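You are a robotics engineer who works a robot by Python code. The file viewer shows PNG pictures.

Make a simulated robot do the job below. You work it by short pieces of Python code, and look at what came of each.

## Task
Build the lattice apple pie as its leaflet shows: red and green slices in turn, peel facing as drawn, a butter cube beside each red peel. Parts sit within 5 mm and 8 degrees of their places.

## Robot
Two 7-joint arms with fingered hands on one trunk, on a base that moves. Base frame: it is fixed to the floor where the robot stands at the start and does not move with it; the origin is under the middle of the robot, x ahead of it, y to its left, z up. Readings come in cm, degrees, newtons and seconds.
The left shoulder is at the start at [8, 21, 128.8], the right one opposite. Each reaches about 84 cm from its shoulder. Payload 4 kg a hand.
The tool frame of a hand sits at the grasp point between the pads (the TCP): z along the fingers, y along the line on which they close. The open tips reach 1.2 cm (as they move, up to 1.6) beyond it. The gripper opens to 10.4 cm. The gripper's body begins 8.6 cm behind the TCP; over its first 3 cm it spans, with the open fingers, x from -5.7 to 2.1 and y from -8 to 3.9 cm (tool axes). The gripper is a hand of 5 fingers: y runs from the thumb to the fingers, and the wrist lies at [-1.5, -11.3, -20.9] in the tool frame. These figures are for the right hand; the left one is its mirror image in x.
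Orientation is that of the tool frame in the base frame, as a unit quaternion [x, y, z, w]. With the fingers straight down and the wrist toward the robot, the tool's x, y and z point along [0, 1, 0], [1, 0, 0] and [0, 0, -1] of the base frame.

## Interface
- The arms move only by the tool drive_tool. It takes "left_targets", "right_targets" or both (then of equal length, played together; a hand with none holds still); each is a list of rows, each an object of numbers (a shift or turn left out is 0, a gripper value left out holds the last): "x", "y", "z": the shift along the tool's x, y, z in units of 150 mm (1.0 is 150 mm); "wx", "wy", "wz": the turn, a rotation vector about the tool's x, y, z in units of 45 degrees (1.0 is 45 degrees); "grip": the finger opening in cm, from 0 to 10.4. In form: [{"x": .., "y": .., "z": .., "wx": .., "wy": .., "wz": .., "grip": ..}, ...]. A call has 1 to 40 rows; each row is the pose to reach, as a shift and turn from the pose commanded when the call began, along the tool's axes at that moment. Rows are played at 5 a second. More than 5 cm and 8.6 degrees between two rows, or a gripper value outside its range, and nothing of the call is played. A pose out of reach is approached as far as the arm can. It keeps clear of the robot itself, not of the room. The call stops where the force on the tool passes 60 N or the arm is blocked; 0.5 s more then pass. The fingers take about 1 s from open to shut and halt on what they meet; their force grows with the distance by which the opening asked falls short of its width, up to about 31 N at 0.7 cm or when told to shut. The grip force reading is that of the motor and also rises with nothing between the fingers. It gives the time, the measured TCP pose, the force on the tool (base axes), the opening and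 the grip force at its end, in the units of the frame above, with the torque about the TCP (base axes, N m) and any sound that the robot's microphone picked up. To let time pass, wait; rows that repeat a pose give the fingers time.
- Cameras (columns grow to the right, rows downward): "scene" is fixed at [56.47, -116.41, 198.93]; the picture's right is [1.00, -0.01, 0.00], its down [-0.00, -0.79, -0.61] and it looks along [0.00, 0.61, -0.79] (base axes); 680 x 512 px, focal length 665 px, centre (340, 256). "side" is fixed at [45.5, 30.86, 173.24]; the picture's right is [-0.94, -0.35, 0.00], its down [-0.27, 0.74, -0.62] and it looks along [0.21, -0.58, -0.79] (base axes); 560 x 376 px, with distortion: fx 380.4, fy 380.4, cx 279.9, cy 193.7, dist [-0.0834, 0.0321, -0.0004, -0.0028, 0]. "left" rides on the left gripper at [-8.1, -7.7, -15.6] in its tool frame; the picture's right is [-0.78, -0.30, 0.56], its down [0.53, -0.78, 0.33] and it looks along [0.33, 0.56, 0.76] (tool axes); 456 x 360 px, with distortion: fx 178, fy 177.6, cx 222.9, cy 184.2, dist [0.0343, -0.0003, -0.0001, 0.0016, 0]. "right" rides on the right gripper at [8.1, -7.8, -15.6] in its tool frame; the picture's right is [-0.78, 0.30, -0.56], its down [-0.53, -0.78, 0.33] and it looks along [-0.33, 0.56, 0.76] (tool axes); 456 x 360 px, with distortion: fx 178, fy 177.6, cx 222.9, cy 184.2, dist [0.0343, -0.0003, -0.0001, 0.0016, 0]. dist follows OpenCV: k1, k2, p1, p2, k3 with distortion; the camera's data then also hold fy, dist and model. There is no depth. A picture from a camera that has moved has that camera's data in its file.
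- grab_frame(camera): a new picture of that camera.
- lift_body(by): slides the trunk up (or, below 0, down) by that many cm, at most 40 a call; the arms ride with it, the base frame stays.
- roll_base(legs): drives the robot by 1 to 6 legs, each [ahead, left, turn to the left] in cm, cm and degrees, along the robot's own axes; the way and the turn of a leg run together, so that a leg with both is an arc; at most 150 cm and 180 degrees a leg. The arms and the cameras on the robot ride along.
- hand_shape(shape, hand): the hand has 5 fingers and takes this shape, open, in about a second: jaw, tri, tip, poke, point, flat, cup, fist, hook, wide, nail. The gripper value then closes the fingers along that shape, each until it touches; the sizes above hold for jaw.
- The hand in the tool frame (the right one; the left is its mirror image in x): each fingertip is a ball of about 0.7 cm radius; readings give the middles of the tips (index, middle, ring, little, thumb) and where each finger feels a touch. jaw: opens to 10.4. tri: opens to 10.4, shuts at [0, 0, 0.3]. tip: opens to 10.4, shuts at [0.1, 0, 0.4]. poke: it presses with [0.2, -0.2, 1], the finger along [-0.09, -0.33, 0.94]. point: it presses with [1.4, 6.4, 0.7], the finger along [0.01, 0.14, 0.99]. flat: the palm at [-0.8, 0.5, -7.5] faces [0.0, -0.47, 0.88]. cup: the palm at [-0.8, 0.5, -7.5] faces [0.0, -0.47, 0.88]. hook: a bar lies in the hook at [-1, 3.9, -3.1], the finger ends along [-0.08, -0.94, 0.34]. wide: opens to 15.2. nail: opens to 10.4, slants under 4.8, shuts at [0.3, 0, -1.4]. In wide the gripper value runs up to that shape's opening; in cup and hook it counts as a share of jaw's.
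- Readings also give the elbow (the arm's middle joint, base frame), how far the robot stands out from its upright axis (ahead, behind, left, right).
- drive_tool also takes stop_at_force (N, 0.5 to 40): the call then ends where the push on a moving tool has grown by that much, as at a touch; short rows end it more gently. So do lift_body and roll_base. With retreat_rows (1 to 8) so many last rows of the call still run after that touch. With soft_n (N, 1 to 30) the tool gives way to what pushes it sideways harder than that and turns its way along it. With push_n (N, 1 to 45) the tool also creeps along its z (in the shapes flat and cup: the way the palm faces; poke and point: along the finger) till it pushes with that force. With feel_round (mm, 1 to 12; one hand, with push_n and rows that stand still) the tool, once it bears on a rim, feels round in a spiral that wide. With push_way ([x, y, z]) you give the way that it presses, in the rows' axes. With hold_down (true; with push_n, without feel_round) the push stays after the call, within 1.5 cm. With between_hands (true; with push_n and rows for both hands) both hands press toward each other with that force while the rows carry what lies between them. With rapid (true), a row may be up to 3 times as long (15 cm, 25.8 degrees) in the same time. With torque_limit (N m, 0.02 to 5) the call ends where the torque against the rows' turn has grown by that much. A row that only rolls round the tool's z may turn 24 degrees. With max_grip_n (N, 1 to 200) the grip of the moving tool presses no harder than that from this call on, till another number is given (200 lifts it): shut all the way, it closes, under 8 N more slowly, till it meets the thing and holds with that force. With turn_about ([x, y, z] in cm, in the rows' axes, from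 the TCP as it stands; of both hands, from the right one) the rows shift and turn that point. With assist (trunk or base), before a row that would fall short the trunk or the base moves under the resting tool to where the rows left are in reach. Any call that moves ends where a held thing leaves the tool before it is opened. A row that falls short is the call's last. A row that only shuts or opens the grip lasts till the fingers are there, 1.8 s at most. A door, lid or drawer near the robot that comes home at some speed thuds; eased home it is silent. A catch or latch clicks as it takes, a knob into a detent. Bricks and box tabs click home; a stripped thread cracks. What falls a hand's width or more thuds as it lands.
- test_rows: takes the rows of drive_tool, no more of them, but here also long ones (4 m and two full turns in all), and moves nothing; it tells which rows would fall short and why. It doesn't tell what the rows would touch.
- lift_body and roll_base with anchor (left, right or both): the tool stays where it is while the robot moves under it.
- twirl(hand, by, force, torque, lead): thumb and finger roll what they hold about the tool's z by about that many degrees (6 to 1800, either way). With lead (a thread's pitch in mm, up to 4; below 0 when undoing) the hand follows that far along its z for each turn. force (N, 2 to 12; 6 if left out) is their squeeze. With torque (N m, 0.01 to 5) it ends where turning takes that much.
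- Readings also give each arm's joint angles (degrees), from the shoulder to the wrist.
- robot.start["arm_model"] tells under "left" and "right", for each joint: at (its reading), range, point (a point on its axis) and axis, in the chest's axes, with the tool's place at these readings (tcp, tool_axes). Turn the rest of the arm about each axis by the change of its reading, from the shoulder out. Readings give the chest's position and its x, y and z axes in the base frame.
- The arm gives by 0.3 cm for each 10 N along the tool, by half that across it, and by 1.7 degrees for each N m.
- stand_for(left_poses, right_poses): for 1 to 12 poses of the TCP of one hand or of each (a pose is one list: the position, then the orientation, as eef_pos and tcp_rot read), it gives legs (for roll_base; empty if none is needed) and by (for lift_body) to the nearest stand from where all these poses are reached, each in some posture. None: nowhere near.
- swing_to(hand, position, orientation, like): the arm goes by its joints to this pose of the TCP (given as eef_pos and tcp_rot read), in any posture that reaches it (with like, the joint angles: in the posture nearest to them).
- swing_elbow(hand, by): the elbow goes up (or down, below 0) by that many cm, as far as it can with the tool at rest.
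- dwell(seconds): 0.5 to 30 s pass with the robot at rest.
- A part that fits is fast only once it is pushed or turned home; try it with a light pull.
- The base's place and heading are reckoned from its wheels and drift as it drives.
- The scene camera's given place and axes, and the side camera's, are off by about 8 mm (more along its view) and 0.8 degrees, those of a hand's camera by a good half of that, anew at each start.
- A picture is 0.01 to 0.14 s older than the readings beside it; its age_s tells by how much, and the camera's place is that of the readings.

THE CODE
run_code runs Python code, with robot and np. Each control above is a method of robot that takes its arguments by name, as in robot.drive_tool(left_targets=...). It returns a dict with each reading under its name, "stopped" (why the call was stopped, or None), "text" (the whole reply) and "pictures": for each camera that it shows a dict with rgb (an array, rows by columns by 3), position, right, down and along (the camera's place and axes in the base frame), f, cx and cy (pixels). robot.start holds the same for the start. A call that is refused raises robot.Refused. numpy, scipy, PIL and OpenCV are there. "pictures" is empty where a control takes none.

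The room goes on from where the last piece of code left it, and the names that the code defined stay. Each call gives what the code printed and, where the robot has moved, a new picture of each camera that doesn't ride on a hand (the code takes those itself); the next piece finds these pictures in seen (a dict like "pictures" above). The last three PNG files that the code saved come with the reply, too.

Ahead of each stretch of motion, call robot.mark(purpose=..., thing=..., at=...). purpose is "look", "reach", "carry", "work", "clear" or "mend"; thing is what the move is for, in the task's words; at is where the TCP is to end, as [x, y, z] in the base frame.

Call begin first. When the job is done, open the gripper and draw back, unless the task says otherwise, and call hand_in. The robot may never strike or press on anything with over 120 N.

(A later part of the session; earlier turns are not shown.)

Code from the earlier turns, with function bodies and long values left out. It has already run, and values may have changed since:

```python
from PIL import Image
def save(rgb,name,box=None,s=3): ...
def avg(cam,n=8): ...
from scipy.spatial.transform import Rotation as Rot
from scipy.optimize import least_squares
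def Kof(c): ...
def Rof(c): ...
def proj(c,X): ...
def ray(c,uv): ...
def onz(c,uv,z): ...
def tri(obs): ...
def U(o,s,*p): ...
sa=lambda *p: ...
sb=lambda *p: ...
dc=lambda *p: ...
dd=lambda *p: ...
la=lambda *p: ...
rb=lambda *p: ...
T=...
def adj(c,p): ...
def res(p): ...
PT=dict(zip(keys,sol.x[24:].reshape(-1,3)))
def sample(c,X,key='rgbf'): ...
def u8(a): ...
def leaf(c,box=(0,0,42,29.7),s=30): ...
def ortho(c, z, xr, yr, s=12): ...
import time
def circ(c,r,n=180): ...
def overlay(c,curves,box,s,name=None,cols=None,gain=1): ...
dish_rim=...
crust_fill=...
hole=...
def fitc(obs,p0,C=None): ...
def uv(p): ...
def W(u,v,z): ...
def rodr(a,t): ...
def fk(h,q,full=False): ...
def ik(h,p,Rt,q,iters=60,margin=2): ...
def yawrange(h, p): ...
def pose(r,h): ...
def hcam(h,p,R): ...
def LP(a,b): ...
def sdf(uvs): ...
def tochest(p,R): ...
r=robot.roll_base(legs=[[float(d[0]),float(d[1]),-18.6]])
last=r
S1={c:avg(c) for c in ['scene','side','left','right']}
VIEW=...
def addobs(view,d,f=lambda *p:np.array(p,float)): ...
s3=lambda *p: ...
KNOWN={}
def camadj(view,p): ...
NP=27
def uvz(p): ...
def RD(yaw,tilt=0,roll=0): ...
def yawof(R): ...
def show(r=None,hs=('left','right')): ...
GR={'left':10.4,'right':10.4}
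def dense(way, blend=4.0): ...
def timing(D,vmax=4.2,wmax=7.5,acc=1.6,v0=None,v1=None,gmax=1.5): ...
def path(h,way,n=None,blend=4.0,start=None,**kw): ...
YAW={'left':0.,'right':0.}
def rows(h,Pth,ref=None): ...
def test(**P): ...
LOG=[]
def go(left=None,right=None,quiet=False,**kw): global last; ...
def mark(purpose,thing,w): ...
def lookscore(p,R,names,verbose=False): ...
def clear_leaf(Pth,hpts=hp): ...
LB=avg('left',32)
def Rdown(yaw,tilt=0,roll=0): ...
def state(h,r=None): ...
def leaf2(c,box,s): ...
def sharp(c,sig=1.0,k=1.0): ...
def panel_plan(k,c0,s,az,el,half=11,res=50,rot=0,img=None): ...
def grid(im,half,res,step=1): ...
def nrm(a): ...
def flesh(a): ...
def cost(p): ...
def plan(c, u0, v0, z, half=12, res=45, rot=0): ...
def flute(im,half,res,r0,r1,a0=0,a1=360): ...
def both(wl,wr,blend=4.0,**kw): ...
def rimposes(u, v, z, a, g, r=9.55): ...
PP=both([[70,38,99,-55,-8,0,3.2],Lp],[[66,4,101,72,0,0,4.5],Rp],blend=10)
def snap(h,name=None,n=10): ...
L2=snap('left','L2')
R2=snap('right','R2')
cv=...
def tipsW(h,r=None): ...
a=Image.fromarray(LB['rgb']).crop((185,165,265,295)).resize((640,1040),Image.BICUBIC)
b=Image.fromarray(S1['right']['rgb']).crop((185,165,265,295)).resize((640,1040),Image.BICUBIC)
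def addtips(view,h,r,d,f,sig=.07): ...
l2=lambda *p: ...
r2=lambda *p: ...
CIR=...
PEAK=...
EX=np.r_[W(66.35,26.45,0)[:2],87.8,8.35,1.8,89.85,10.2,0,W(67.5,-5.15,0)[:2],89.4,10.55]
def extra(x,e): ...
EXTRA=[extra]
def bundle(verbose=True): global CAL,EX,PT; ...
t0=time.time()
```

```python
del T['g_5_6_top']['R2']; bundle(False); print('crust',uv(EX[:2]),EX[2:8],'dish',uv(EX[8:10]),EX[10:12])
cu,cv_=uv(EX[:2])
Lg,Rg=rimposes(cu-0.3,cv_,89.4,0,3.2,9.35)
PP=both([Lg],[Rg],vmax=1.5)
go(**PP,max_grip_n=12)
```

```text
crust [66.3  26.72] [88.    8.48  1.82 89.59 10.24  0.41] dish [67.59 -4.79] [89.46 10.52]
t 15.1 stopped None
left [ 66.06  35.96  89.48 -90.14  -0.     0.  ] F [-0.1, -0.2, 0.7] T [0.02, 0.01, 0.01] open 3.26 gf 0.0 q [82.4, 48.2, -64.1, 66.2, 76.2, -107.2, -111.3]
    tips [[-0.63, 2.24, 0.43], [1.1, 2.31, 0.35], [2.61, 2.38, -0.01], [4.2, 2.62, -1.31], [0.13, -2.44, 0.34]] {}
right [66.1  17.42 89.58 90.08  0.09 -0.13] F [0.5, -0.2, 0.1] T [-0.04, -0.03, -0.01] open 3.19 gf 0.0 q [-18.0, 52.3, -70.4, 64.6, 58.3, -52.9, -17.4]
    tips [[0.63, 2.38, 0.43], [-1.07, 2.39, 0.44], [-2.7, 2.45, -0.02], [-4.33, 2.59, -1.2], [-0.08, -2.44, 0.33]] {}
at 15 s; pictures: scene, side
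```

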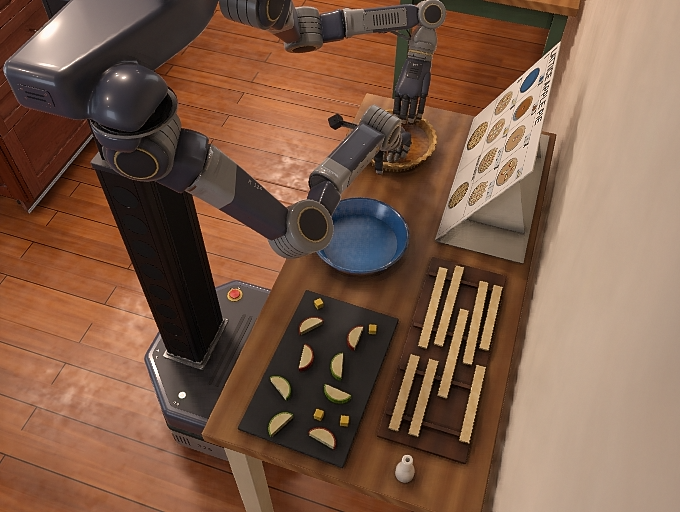

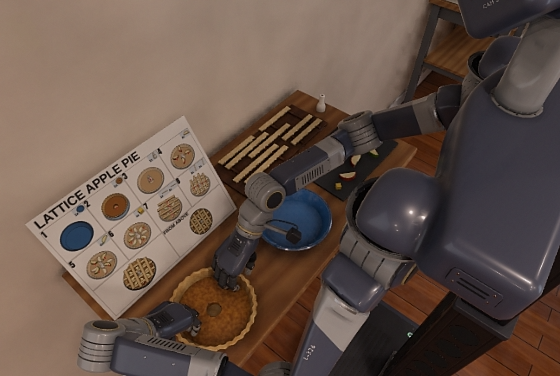

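```python
CMD={h:pose(last,h) for h in('left','right')}
CMD['right']=(CMD['right'][0]+W(0,.06,.03),CMD['right'][1])
def cstate(h):
    p,R=CMD[h]; e=Rot.from_matrix(RD(yawof(R)).T@R).as_euler('XYZ',degrees=True); return np.r_[uvz(p),yawof(R),e[0],e[1]]
def path(h,way,n=None,blend=4.0,start=None,**kw):
    s0=np.r_[cstate(h),GR[h]] if start is None else np.array(start,float)
    way=[list(w)+[np.nan]*(7-len(w)) for w in way]; A=np.array([s0]+way,float)
    if start is None: A[0,3]+=360*np.round((YAW[h]-A[0,3])/360)
    for i in range(1,len(A)): A[i]=np.where(np.isnan(A[i]),A[i-1],A[i])
    D=dense(A,blend); t=timing(D,**kw); n=n or max(1,int(np.ceil(t[-1])))
    tt=np.linspace(0,t[-1],n+1)[1:]
    return np.stack([np.interp(tt,t,D[:,j]) for j in range(7)],1)
def test(**P):
    r=robot.test_rows(**{h+'_targets':rows(h,p,CMD[h]) for h,p in P.items()}); print(r['text'].split('\nleft fingertips')[0].split('\nright fingertips')[0]); return r
def go(left=None,right=None,quiet=False,gain=.4,**kw):
    global last
    P={h:np.array(p,float) for h,p in(('left',left),('right',right)) if p is not None}
    r=robot.drive_tool(**{h+'_targets':rows(h,p,CMD[h]) for h,p in P.items()},**kw)
    last=r; LOG.append(r)
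    for h,p in P.items():
        GR[h]=float(p[-1][6]); YAW[h]=float(p[-1][3]); pm,Rm=pose(r,h); pt,Rt=W(*p[-1][:3]),RD(*p[-1][3:6])
        if r['stopped'] or np.linalg.norm(pm-pt)>.6 or 'push_n' in kw: CMD[h]=(pm,Rm)
        else: CMD[h]=(pt+gain*(pm-pt),Rot.from_rotvec(gain*Rot.from_matrix(Rm@Rt.T).as_rotvec()).as_matrix()@Rt)
    if not quiet: show(r,list(P))
    return r
def griprow(h,g,n=1): return np.array([np.r_[cstate(h),g]]*n)+np.array([0,0,0,360*np.round((YAW[h]-cstate(h)[3])/360),0,0,0])
L3=snap('left'); R3=snap('right')
cv=[circ(np.r_[EX[:2],89.6],10.05),circ(np.r_[EX[:2],88],8.48),circ(np.r_[EX[:2],88],1.82,40)]
a=overlay(camadj(('left',L3,1),CAL),cv+[tipsW('left')],(170,70,330,275),5);b=overlay(camadj(('right',R3,1),CAL),cv+[tipsW('right')],(130,70,290,275),5)
Image.fromarray(np.hstack([a,b])).save('a.png')
```

```text
at 15 s; pictures: a.png
```

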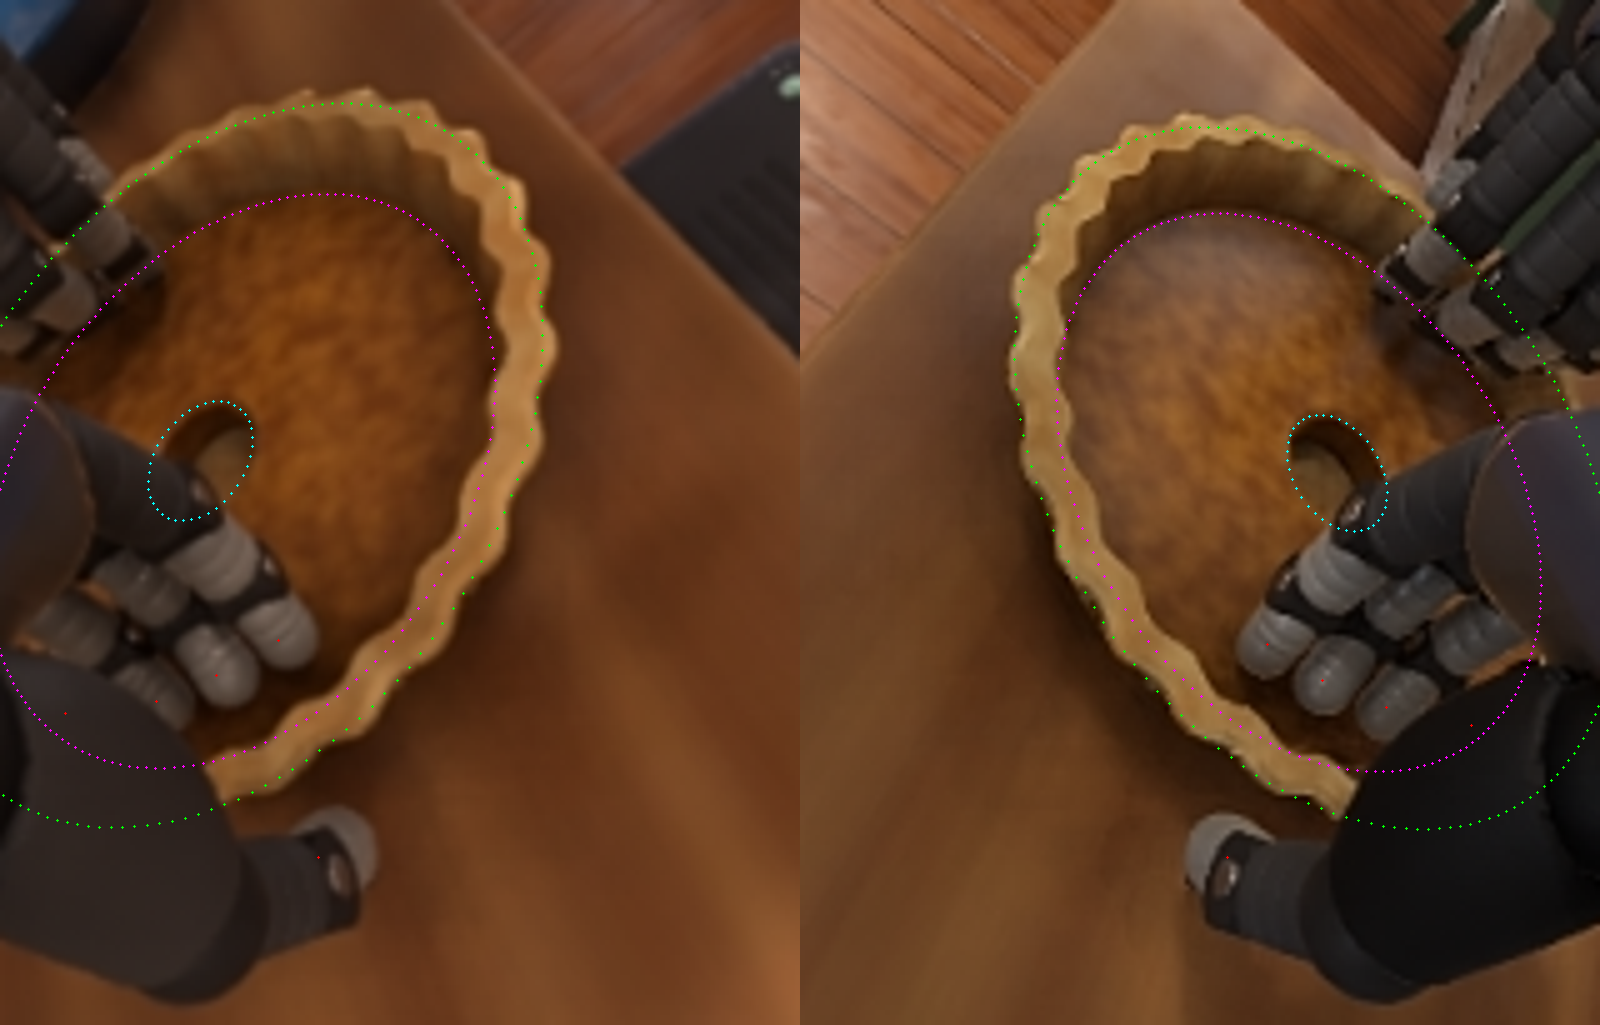

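```python
Lg,Rg=rimposes(cu-0.28,cv_,89.33,0,2.4,9.35)
PL=np.array([Lg,Lg[:6]+[0]]); PR=np.array([Rg,Rg[:6]+[0]])
r=go(left=PL,right=PR,max_grip_n=12); print(r['text'])
```

```text
t 17.1 stopped None
left [ 65.94  35.97  89.36 -90.03  -0.43   0.19] F [-2.2, -2.9, 1.3] T [-0.19, 0.02, -0.1] open 0.9 gf 12.3 q [82.3, 48.1, -63.8, 65.6, 76.4, -107.2, -111.8]
    tips [[-0.54, 1.14, 0.47], [1.04, 1.16, 0.4], [2.8, 1.37, -0.01], [4.18, 1.37, -1.19], [-0.04, -1.09, 0.31]] {'left_touch': [[-0.57, 0.67, 0.59], [1.41, 0.83, 0.88], [2.73, 0.85, 0.21], [4.55, 1.32, -0.46], [-0.01, -0.73, -0.1]]}
right [66.05 17.31 89.45 90.08 -0.36 -0.06] F [-0.2, 3.8, 0.4] T [0.09, -0.04, 0.13] open 0.91 gf 12.0 q [-17.8, 51.8, -70.4, 64.8, 58.2, -52.3, -17.6]
    tips [[0.5, 1.11, 0.39], [-1.14, 1.16, 0.32], [-2.91, 1.33, -0.04], [-4.23, 1.29, -1.24], [-0.03, -1.19, 0.26]] {'right_touch': [[0.64, 0.73, 0.59], [-1.39, 0.77, 0.83], [-2.96, 0.72, 0.17], [-4.63, 1.17, -0.55], [-0.08, -0.83, 0.03]]}
t: 17.1
left_eef_pos: [73.95, 13.19, 89.36]
left_tcp_rot: [0.987, -0.161, 0.001, 0.004]
left_force: [-2.2, -2.9, 1.3]
left_ft_torque: [-0.19, 0.02, -0.1]
left_opening: 0.9
left_gripper_force: 12.3
left_shape: jaw
left_fingertips: [[-0.54, 1.14, 0.47], [1.04, 1.16, 0.4], [2.8, 1.37, -0.01], [4.18, 1.37, -1.19], [-0.04, -1.09, 0.31]]
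left_touch: [[-0.57, 0.67, 0.59], [1.41, 0.83, 0.88], [2.73, 0.85, 0.21], [4.55, 1.32, -0.46], [-0.01, -0.73, -0.1]]
left_joint angles: [82.3, 48.1, -63.8, 65.6, 76.4, -107.2, -111.8]
left_elbow: [49.11, 20.01, 108.27]
right_eef_pos: [68.13, -4.54, 89.45]
right_tcp_rot: [0.16, 0.987, 0.003, 0.001]
right_force: [-0.2, 3.8, 0.4]
right_ft_torque: [0.09, -0.04, 0.13]
right_opening: 0.91
right_gripper_force: 12.0
right_shape: jaw
right_fingertips: [[0.5, 1.11, 0.39], [-1.14, 1.16, 0.32], [-2.91, 1.33, -0.04], [-4.23, 1.29, -1.24], [-0.03, -1.19, 0.26]]
right_touch: [[0.64, 0.73, 0.59], [-1.39, 0.77, 0.83], [-2.96, 0.72, 0.17], [-4.63, 1.17, -0.55], [-0.08, -0.83, 0.03]]
right_joint angles: [-17.8, 51.8, -70.4, 64.8, 58.2, -52.3, -17.6]
right_elbow: [50.84, -42.2, 109.7]
left joints allow a turn about the tool's z of: [80.0, -210.0]
right joints allow a turn about the tool's z of: [140.0, -60.0]
trunk travel left (down, up): [-66.3, 17.7]
robot x, y, heading: [26.66, -17.52, -18.5]
stands out: [41.3, 27.0, 61.4, 28.9]
chest position: [27.01, -17.39, 128.89]
chest axes: [[0.9484, -0.3172, -0.0018], [0.3172, 0.9484, -0.0018], [0.0023, 0.0012, 1.0]]
at 17 s; pictures: scene, side
```

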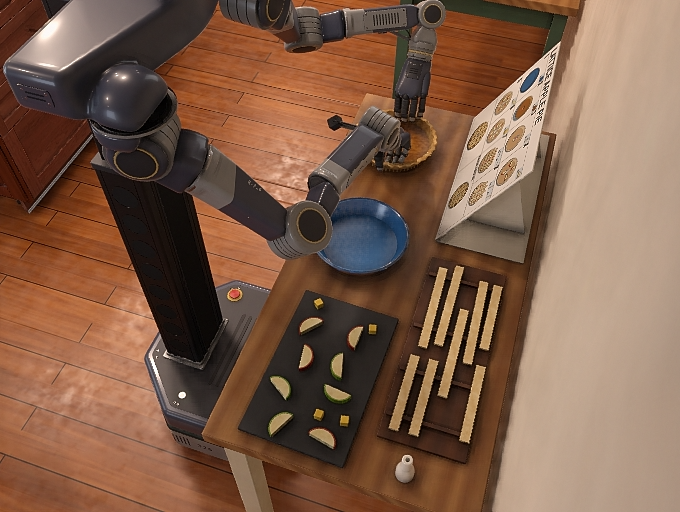

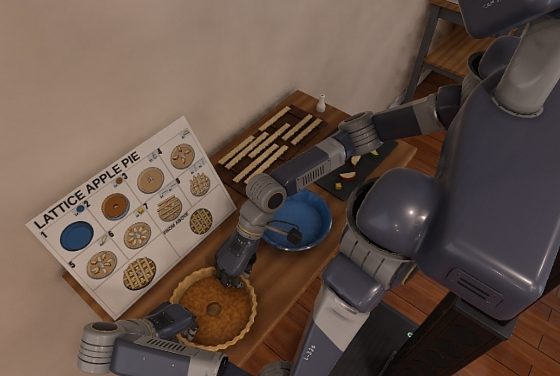

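```python
G0={h:cstate(h) for h in('left','right')}; crust0=np.array([cu,cv_,0.])
def crustpath(way,start,**kw):
    Pc=path('left',[[w[0],w[1],w[2],w[3],0,0,0] for w in way],start=list(start)+[0,0,0],**kw); out={}
    for h in G0:
        o=G0[h][:2]-crust0[:2]; rr=[]
        for w in Pc:
            a=np.radians(w[3]); rr.append([w[0]+o[0]*np.cos(a)-o[1]*np.sin(a),w[1]+o[0]*np.sin(a)+o[1]*np.cos(a),G0[h][2]+w[2],G0[h][3]+w[3],G0[h][4],G0[h][5],0])
        out[h]=np.array(rr)
    return out
du,dv=uv(EX[8:10])
full=crustpath([[cu,cv_,6,0],[du,dv,6,5.6],[du,dv,1,5.6]],[cu,cv_,0,0]); test(**full)
mark('carry','pie crust',[du,dv+9.35,90.4])
go(**crustpath([[cu,cv_,3,0]],[cu,cv_,0,0],vmax=1.2))
for h in('left','right'): print(last[h+'_touch'])
```

```text
every row is in reach
t 18.1 stopped None
left [ 65.96  36.17  92.07 -89.8   -0.23   0.04] F [-0.9, -2.9, -2.4] T [-0.11, 0.04, -0.02] open 0.89 gf 12.1 q [84.6, 52.8, -68.1, 69.1, 83.1, -107.1, -107.5]
    tips [[-0.54, 1.14, 0.47], [1.04, 1.16, 0.4], [2.8, 1.37, -0.01], [4.23, 1.08, -1.26], [-0.04, -1.09, 0.31]] {'left_touch': [[-0.56, 0.7, 0.61], [1.27, 0.83, 0.8], None, None, [0.13, -0.67, 0.02]]}
right [66.05 17.41 92.17 89.97 -0.26 -0.19] F [0.5, 2.6, -2.8] T [0.1, -0.03, 0.02] open 0.86 gf 11.9 q [-17.2, 54.1, -69.6, 68.0, 58.2, -55.9, -14.9]
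    tips [[0.51, 1.2, 0.52], [-1.14, 1.16, 0.32], [-2.91, 1.33, -0.04], [-4.22, 1.14, -1.32], [-0.03, -1.19, 0.26]] {'right_touch': [[0.57, 0.61, 0.68], [-1.33, 0.82, 0.99], [-2.97, 0.68, 0.11], None, [-0.11, -0.71, 0.2]]}
[[-0.56, 0.7, 0.61], [1.27, 0.83, 0.8], None, None, [0.13, -0.67, 0.02]]
[[0.57, 0.61, 0.68], [-1.33, 0.82, 0.99], [-2.97, 0.68, 0.11], None, [-0.11, -0.71, 0.2]]
at 18 s; pictures: scene, side
```

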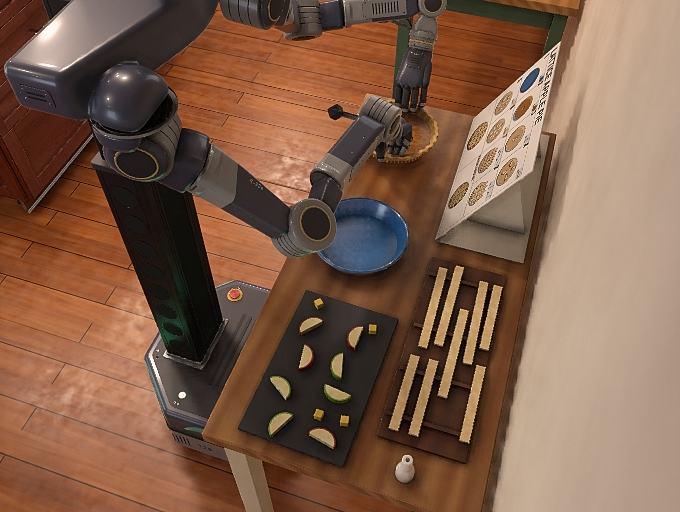

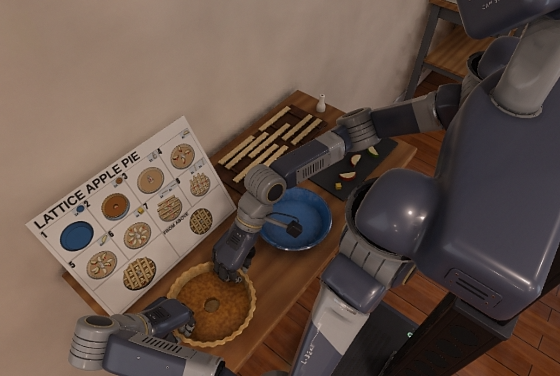

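```python
L4=snap('left'); R4=snap('right')
dz=2.72
cv=[circ(np.r_[EX[:2],89.6+dz],10.05),circ(np.r_[EX[:2],88+dz],8.48),circ(np.r_[EX[:2],88+dz],1.82,40)]
a=overlay(camadj(('left',L4,1),CAL),cv+[tipsW('left')],(170,70,330,275),5);b=overlay(camadj(('right',R4,1),CAL),cv+[tipsW('right')],(130,70,290,275),5)
Image.fromarray(np.hstack([a,b])).save('a.png')
```

```text
at 18 s; pictures: a.png
```

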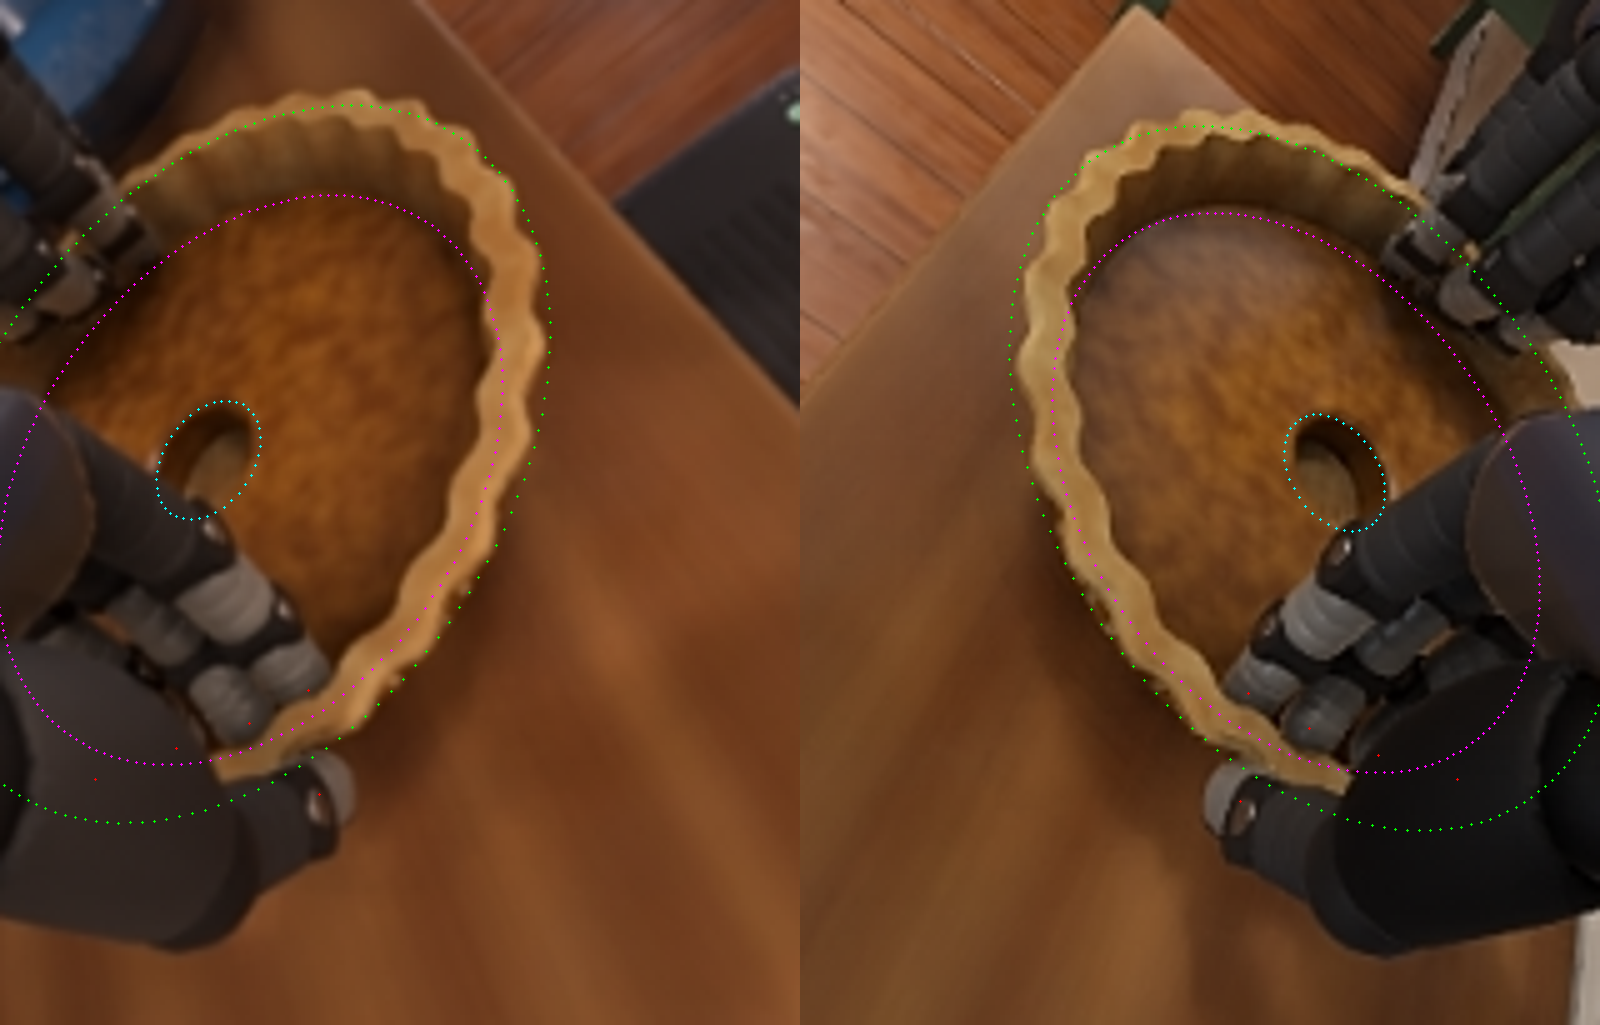

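```python
crust0=np.array([cu+.2,cv_,0.])
PP=crustpath([[cu+.2,cv_-1,6,0],[du,dv,6,5.6],[du,dv,4.2,5.6]],[cu+.2,cv_,2.8,0],vmax=3,acc=1.0,blend=2.5)
print(len(PP['left']))
go(**PP,max_grip_n=17)
L5=snap('left'); R5=snap('right')
dz=state('left')[2]/2+state('right')[2]/2-89.4
cc=W(du,dv,0)[:2]
cv=[circ(np.r_[cc,89.6+dz],10.05),circ(np.r_[cc,88+dz],8.48),circ(np.r_[cc,88+dz],1.82,40),circ(np.r_[EX[8:11]],10.52)]
a=overlay(camadj(('left',L5,1),CAL),cv+[tipsW('left')],(170,70,330,275),5);b=overlay(camadj(('right',R5,1),CAL),cv+[tipsW('right')],(130,70,290,275),5)
Image.fromarray(np.hstack([a,b])).save('a.png')
```

```text
15
t 21.5 stopped None
left [ 66.31   4.37  93.37 -84.71  -0.56   0.18] F [-0.5, -1.9, -2.7] T [-0.18, 0.07, -0.02] open 0.79 gf 16.7 q [74.1, 35.9, -90.0, 110.1, 68.2, -84.0, -53.9]
    tips [[-0.72, 1.23, 0.42], [1.04, 1.16, 0.4], [2.74, 1.26, -0.13], [4.23, 1.08, -1.26], [-0.17, -1.14, 0.29]] {'left_touch': [[-0.71, 0.81, 0.5], [1.42, 0.76, 0.91], [2.78, 0.71, 0.04], None, [0.07, -0.74, -0.08]]}
right [ 68.09 -14.26  93.58  95.17  -0.23   0.03] F [1.3, 2.5, -2.5] T [0.13, -0.03, -0.05] open 0.87 gf 17.4 q [51.3, 41.7, -83.5, 101.9, 72.2, -80.1, -52.5]
    tips [[0.71, 1.06, 0.34], [-1.0, 1.03, 0.43], [-2.71, 1.25, 0.02], [-4.18, 1.02, -1.27], [0.06, -1.18, 0.23]] {'right_touch': [[0.8, 0.67, 0.49], [-1.26, 0.79, 0.86], [-2.77, 0.67, 0.13], None, [0.05, -0.67, 0.08]]}
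at 22 s; pictures: scene, side, a.png
```

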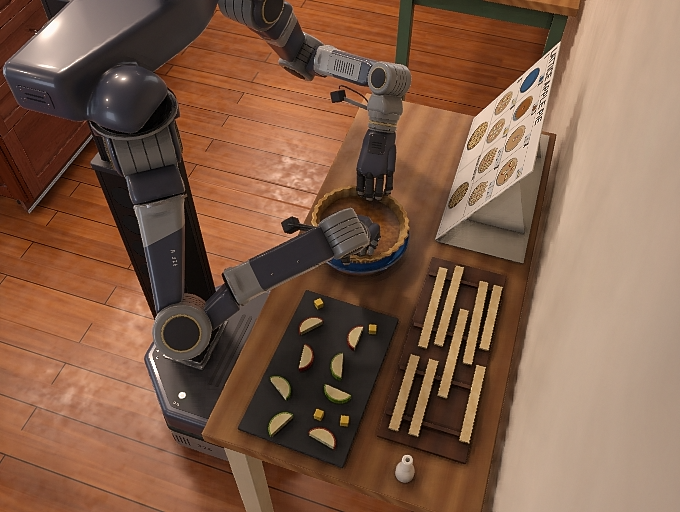

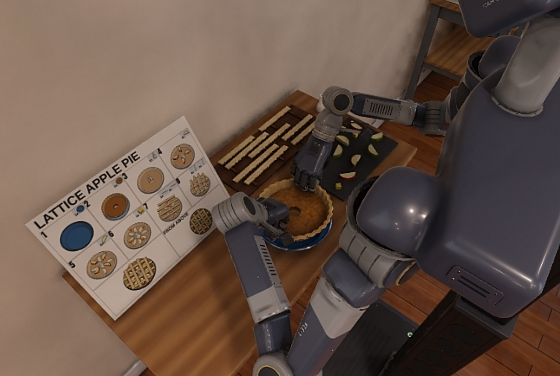

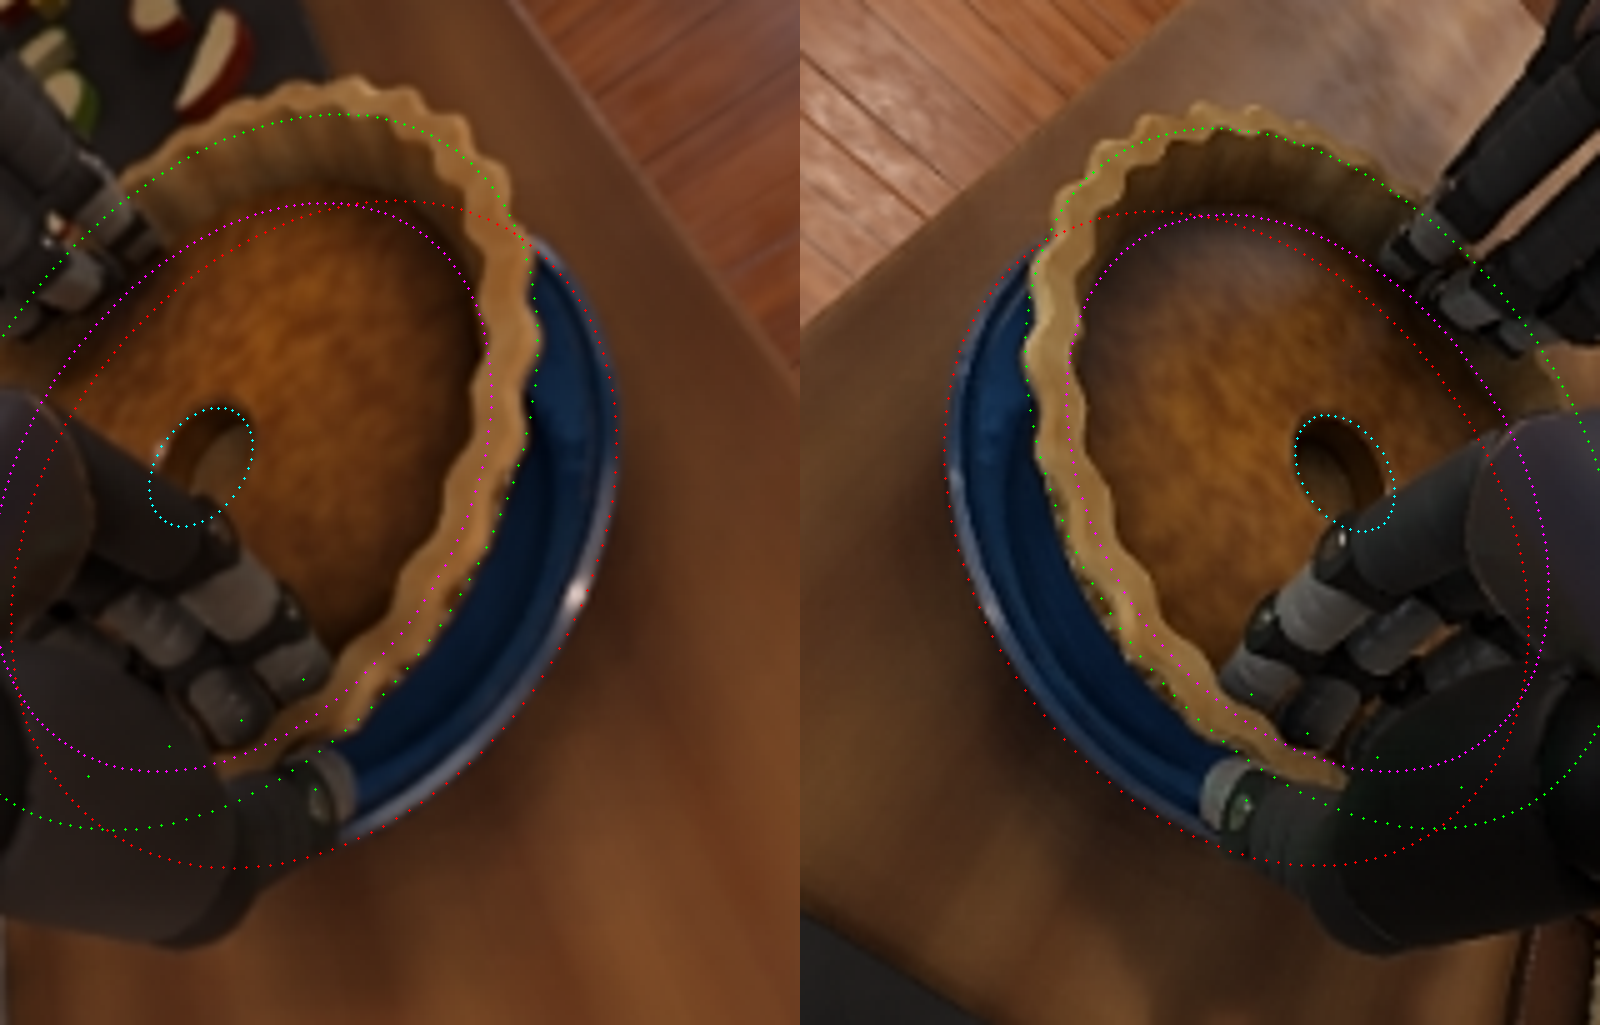

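```python
PP=crustpath([[du,dv,0.7,5.6]],[du,dv,4.15,5.6],vmax=0.6)
go(**PP,stop_at_force=3.5)
L6=snap('left'); R6=snap('right')
dz=state('left')[2]/2+state('right')[2]/2-89.4
cv=[circ(np.r_[cc,89.6+dz],10.05),circ(np.r_[cc,88+dz],8.48),circ(np.r_[cc,88+dz],1.82,40),circ(np.r_[EX[8:11]],10.52)]
a=overlay(camadj(('left',L6,1),CAL),cv+[tipsW('left')],(170,70,330,275),5);b=overlay(camadj(('right',R6,1),CAL),cv+[tipsW('right')],(130,70,290,275),5)
Image.fromarray(np.hstack([a,b])).save('a.png')
```

```text
t 23.6 stopped stopped in row 6 (left hand): the force on the tool changed by as much as was asked; the commanded pose now lies on the row's line, as far along as the tool got
left [ 66.07   4.37  90.68 -84.13  -0.34   0.04] F [-1.0, -2.6, 1.8] T [-0.15, 0.02, -0.05] open 0.8 gf 17.2 q [77.4, 33.5, -94.5, 107.2, 65.6, -81.4, -57.4]
    tips [[-0.72, 1.23, 0.42], [1.04, 1.16, 0.4], [2.74, 1.26, -0.13], [4.23, 1.08, -1.26], [-0.12, -1.12, 0.18]] {'left_touch': [[-0.78, 0.81, 0.5], [1.31, 0.94, 0.99], [2.75, 0.75, 0.06], None, [0.03, -0.65, 0.09]]}
right [ 67.91 -14.18  90.6   95.76  -0.58  -0.05] F [1.7, 3.9, -1.6] T [0.1, -0.05, 0.04] open 0.87 gf 17.3 q [53.2, 38.6, -86.4, 98.5, 70.4, -77.8, -57.4]
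    tips [[0.71, 1.06, 0.34], [-1.0, 1.03, 0.43], [-2.7, 1.13, -0.06], [-4.18, 1.02, -1.27], [0.06, -1.18, 0.23]] {'right_touch': [[0.82, 0.66, 0.44], [-1.28, 0.76, 0.83], [-2.84, 0.65, 0.13], None, [0.0, -0.74, 0.13]]}
at 24 s; pictures: scene, side, a.png
```

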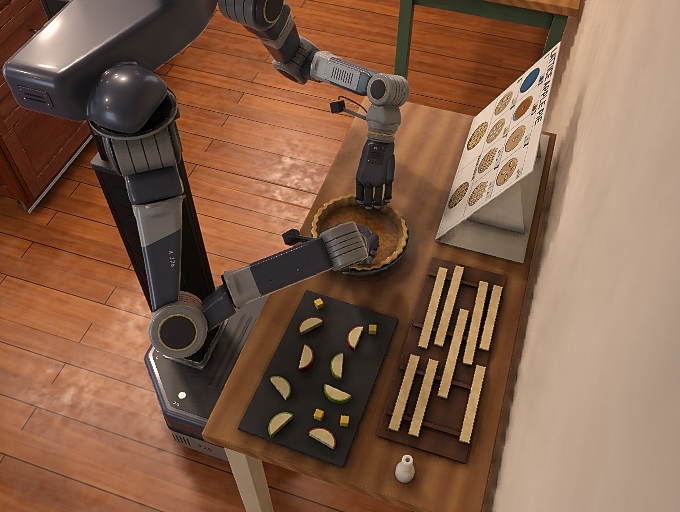

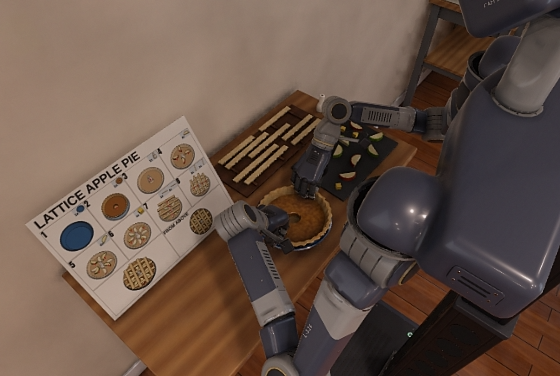

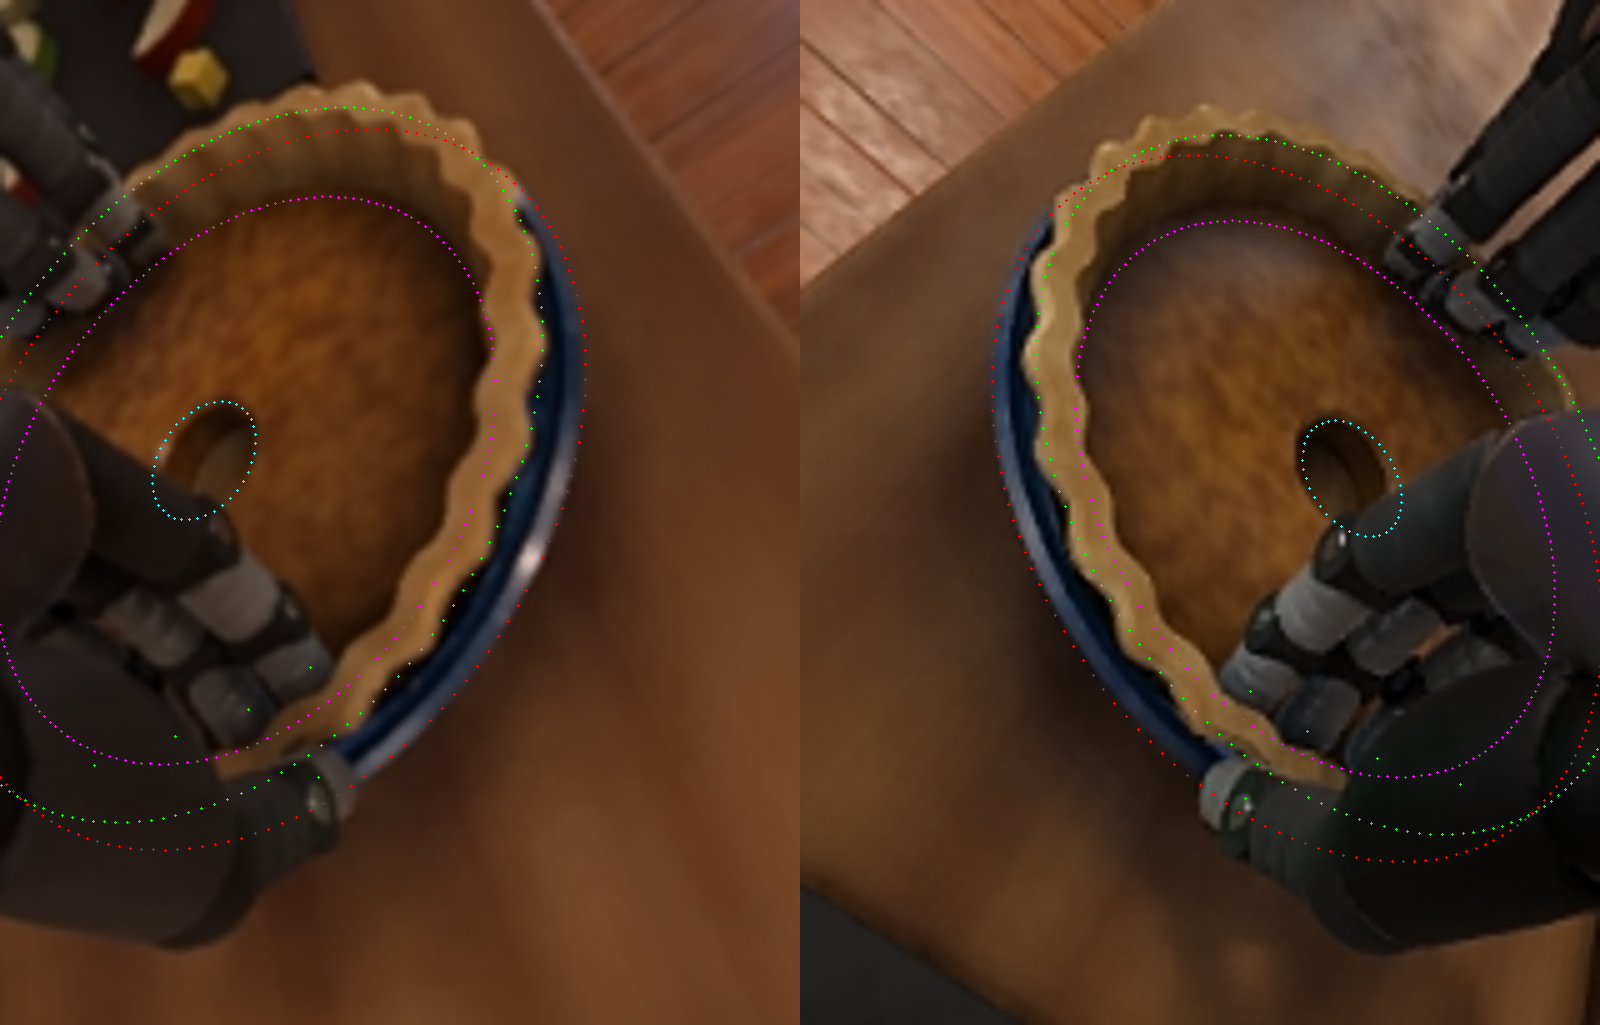

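```python
sl,sr=cstate('left'),cstate('right')
mark('clear','pie crust',list(sl[:2])+[96])
def seq(s,gs,zs): return np.array([np.r_[s[:2],s[2]+z,s[3:],g] for g,z in zip(gs,zs)])
gs=[1.2,1.55,1.9,2.5,2.8,2.8,2.8,2.8,2.8]; zs=[0,0,0,0,0.2,1.0,2.5,4.2,5.3]
go(left=seq(sl,gs,zs),right=seq(sr,gs,zs))
L7=snap('left'); R7=snap('right')
cv=[circ(np.r_[cc,90.05],10.05),circ(np.r_[cc,88.45],8.48),circ(np.r_[cc,88.45],1.82,40),circ(np.r_[EX[8:11]],10.52)]
a=overlay(camadj(('left',L7,1),CAL),cv+[tipsW('left')],(170,70,330,275),5);b=overlay(camadj(('right',R7,1),CAL),cv+[tipsW('right')],(130,70,290,275),5)
Image.fromarray(np.hstack([a,b])).save('a.png')
```

```text
t 28.5 stopped None
left [ 66.09   4.56  95.95 -84.13  -0.     0.  ] F [-0.7, -0.4, -0.4] T [0.02, 0.0, 0.01] open 2.85 gf 0.0 q [71.0, 38.0, -85.3, 112.6, 70.1, -87.0, -49.6]
    tips [[-0.59, 2.11, 0.49], [1.17, 2.12, 0.39], [2.8, 2.21, 0.02], [4.18, 2.42, -1.26], [-0.03, -2.16, 0.28]] {}
right [ 68.05 -14.16  95.78  95.64   0.01   0.11] F [-0.8, -0.4, 0.2] T [0.02, -0.02, 0.01] open 2.64 gf 0.0 q [49.1, 43.4, -80.1, 103.7, 73.7, -82.8, -49.9]
    tips [[0.65, 2.15, 0.39], [-1.12, 2.08, 0.36], [-2.76, 2.22, -0.01], [-4.36, 2.3, -1.19], [0.02, -2.24, 0.24]] {}
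at 28 s; pictures: scene, side, a.png
```

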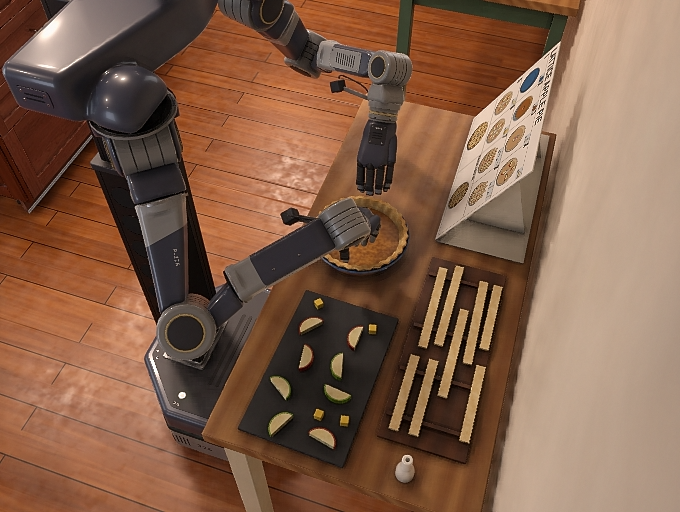

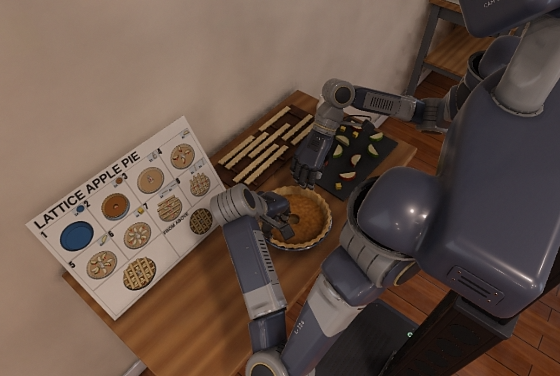

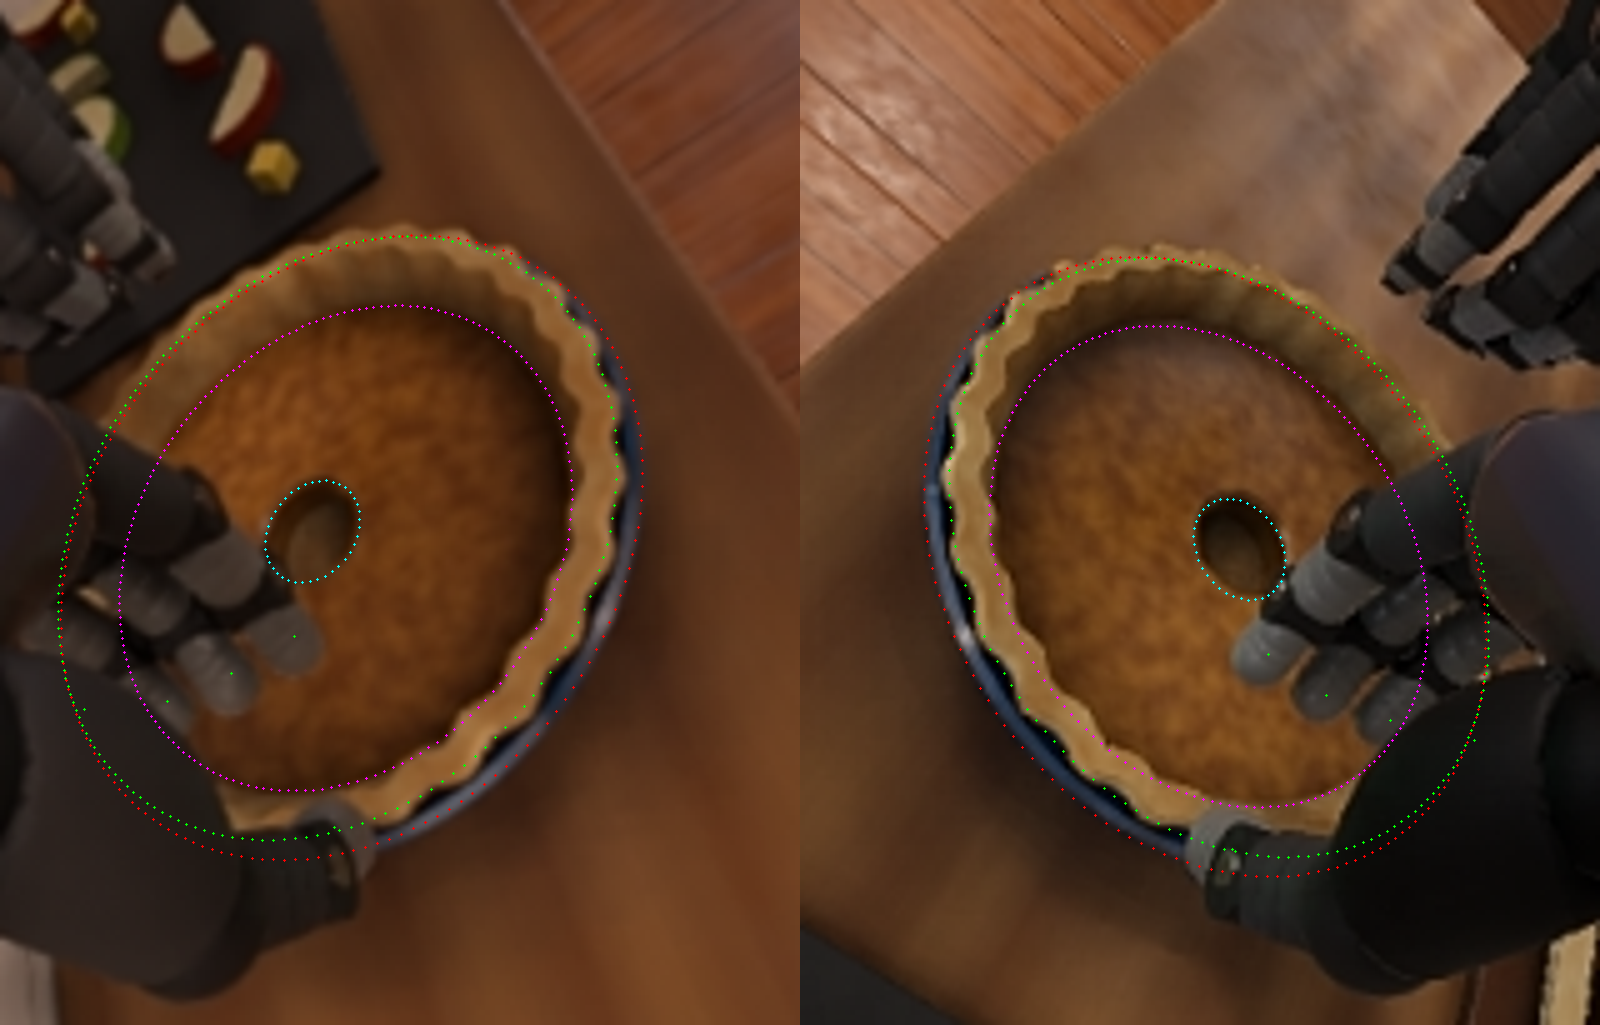

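```python
mark('reach','pie funnel',[90.1,-50.1,91.5])
last=robot.hand_shape(shape='tip',hand='right'); GR['right']=10.4; show(last,['right'])
R8=snap('right'); L8=snap('left'); save(R8['rgb'],'a.png',None,3); save(L8['rgb'],'b.png',(60,0,300,200),6)
# funnel model overlay in the still pictures
fu=PT['funtop']; print(uvz(fu))
def funnel(p,z0=85.95,H=6.4):
    p=np.array(p[:2]); return [circ(np.r_[p,z0+z],r,30) for z,r in((0,1.65),(1.8,1.65),(3.8,.88),(H,.88))]
ims=[]
for v in('scene','side','R1'):
    c=camadj(v,CAL); q=proj(c,np.r_[fu[:2],89])[0].astype(int); ims.append(overlay(c,funnel(fu),(q[0]-20,q[1]-24,q[0]+20,q[1]+24),12))
Image.fromarray(np.hstack(ims)).save('c.png')
```

```text
t 29.4 stopped None
right [ 67.93 -14.05  95.84  95.76  -0.     0.  ] F [-0.4, 0.1, 0.1] T [0.02, -0.04, 0.03] open 10.25 gf 0.0 q [49.0, 43.5, -80.1, 103.9, 73.7, -82.8, -49.7]
    tips [[0.01, 5.78, 0.31], [-0.92, -0.39, -4.36], [-2.57, -0.87, -5.23], [-3.62, -0.98, -5.7], [0.03, -5.91, 0.26]] {}
[ 90.18 -50.12  92.35]
at 29 s; pictures: scene, side, a.png, b.png, c.png
```

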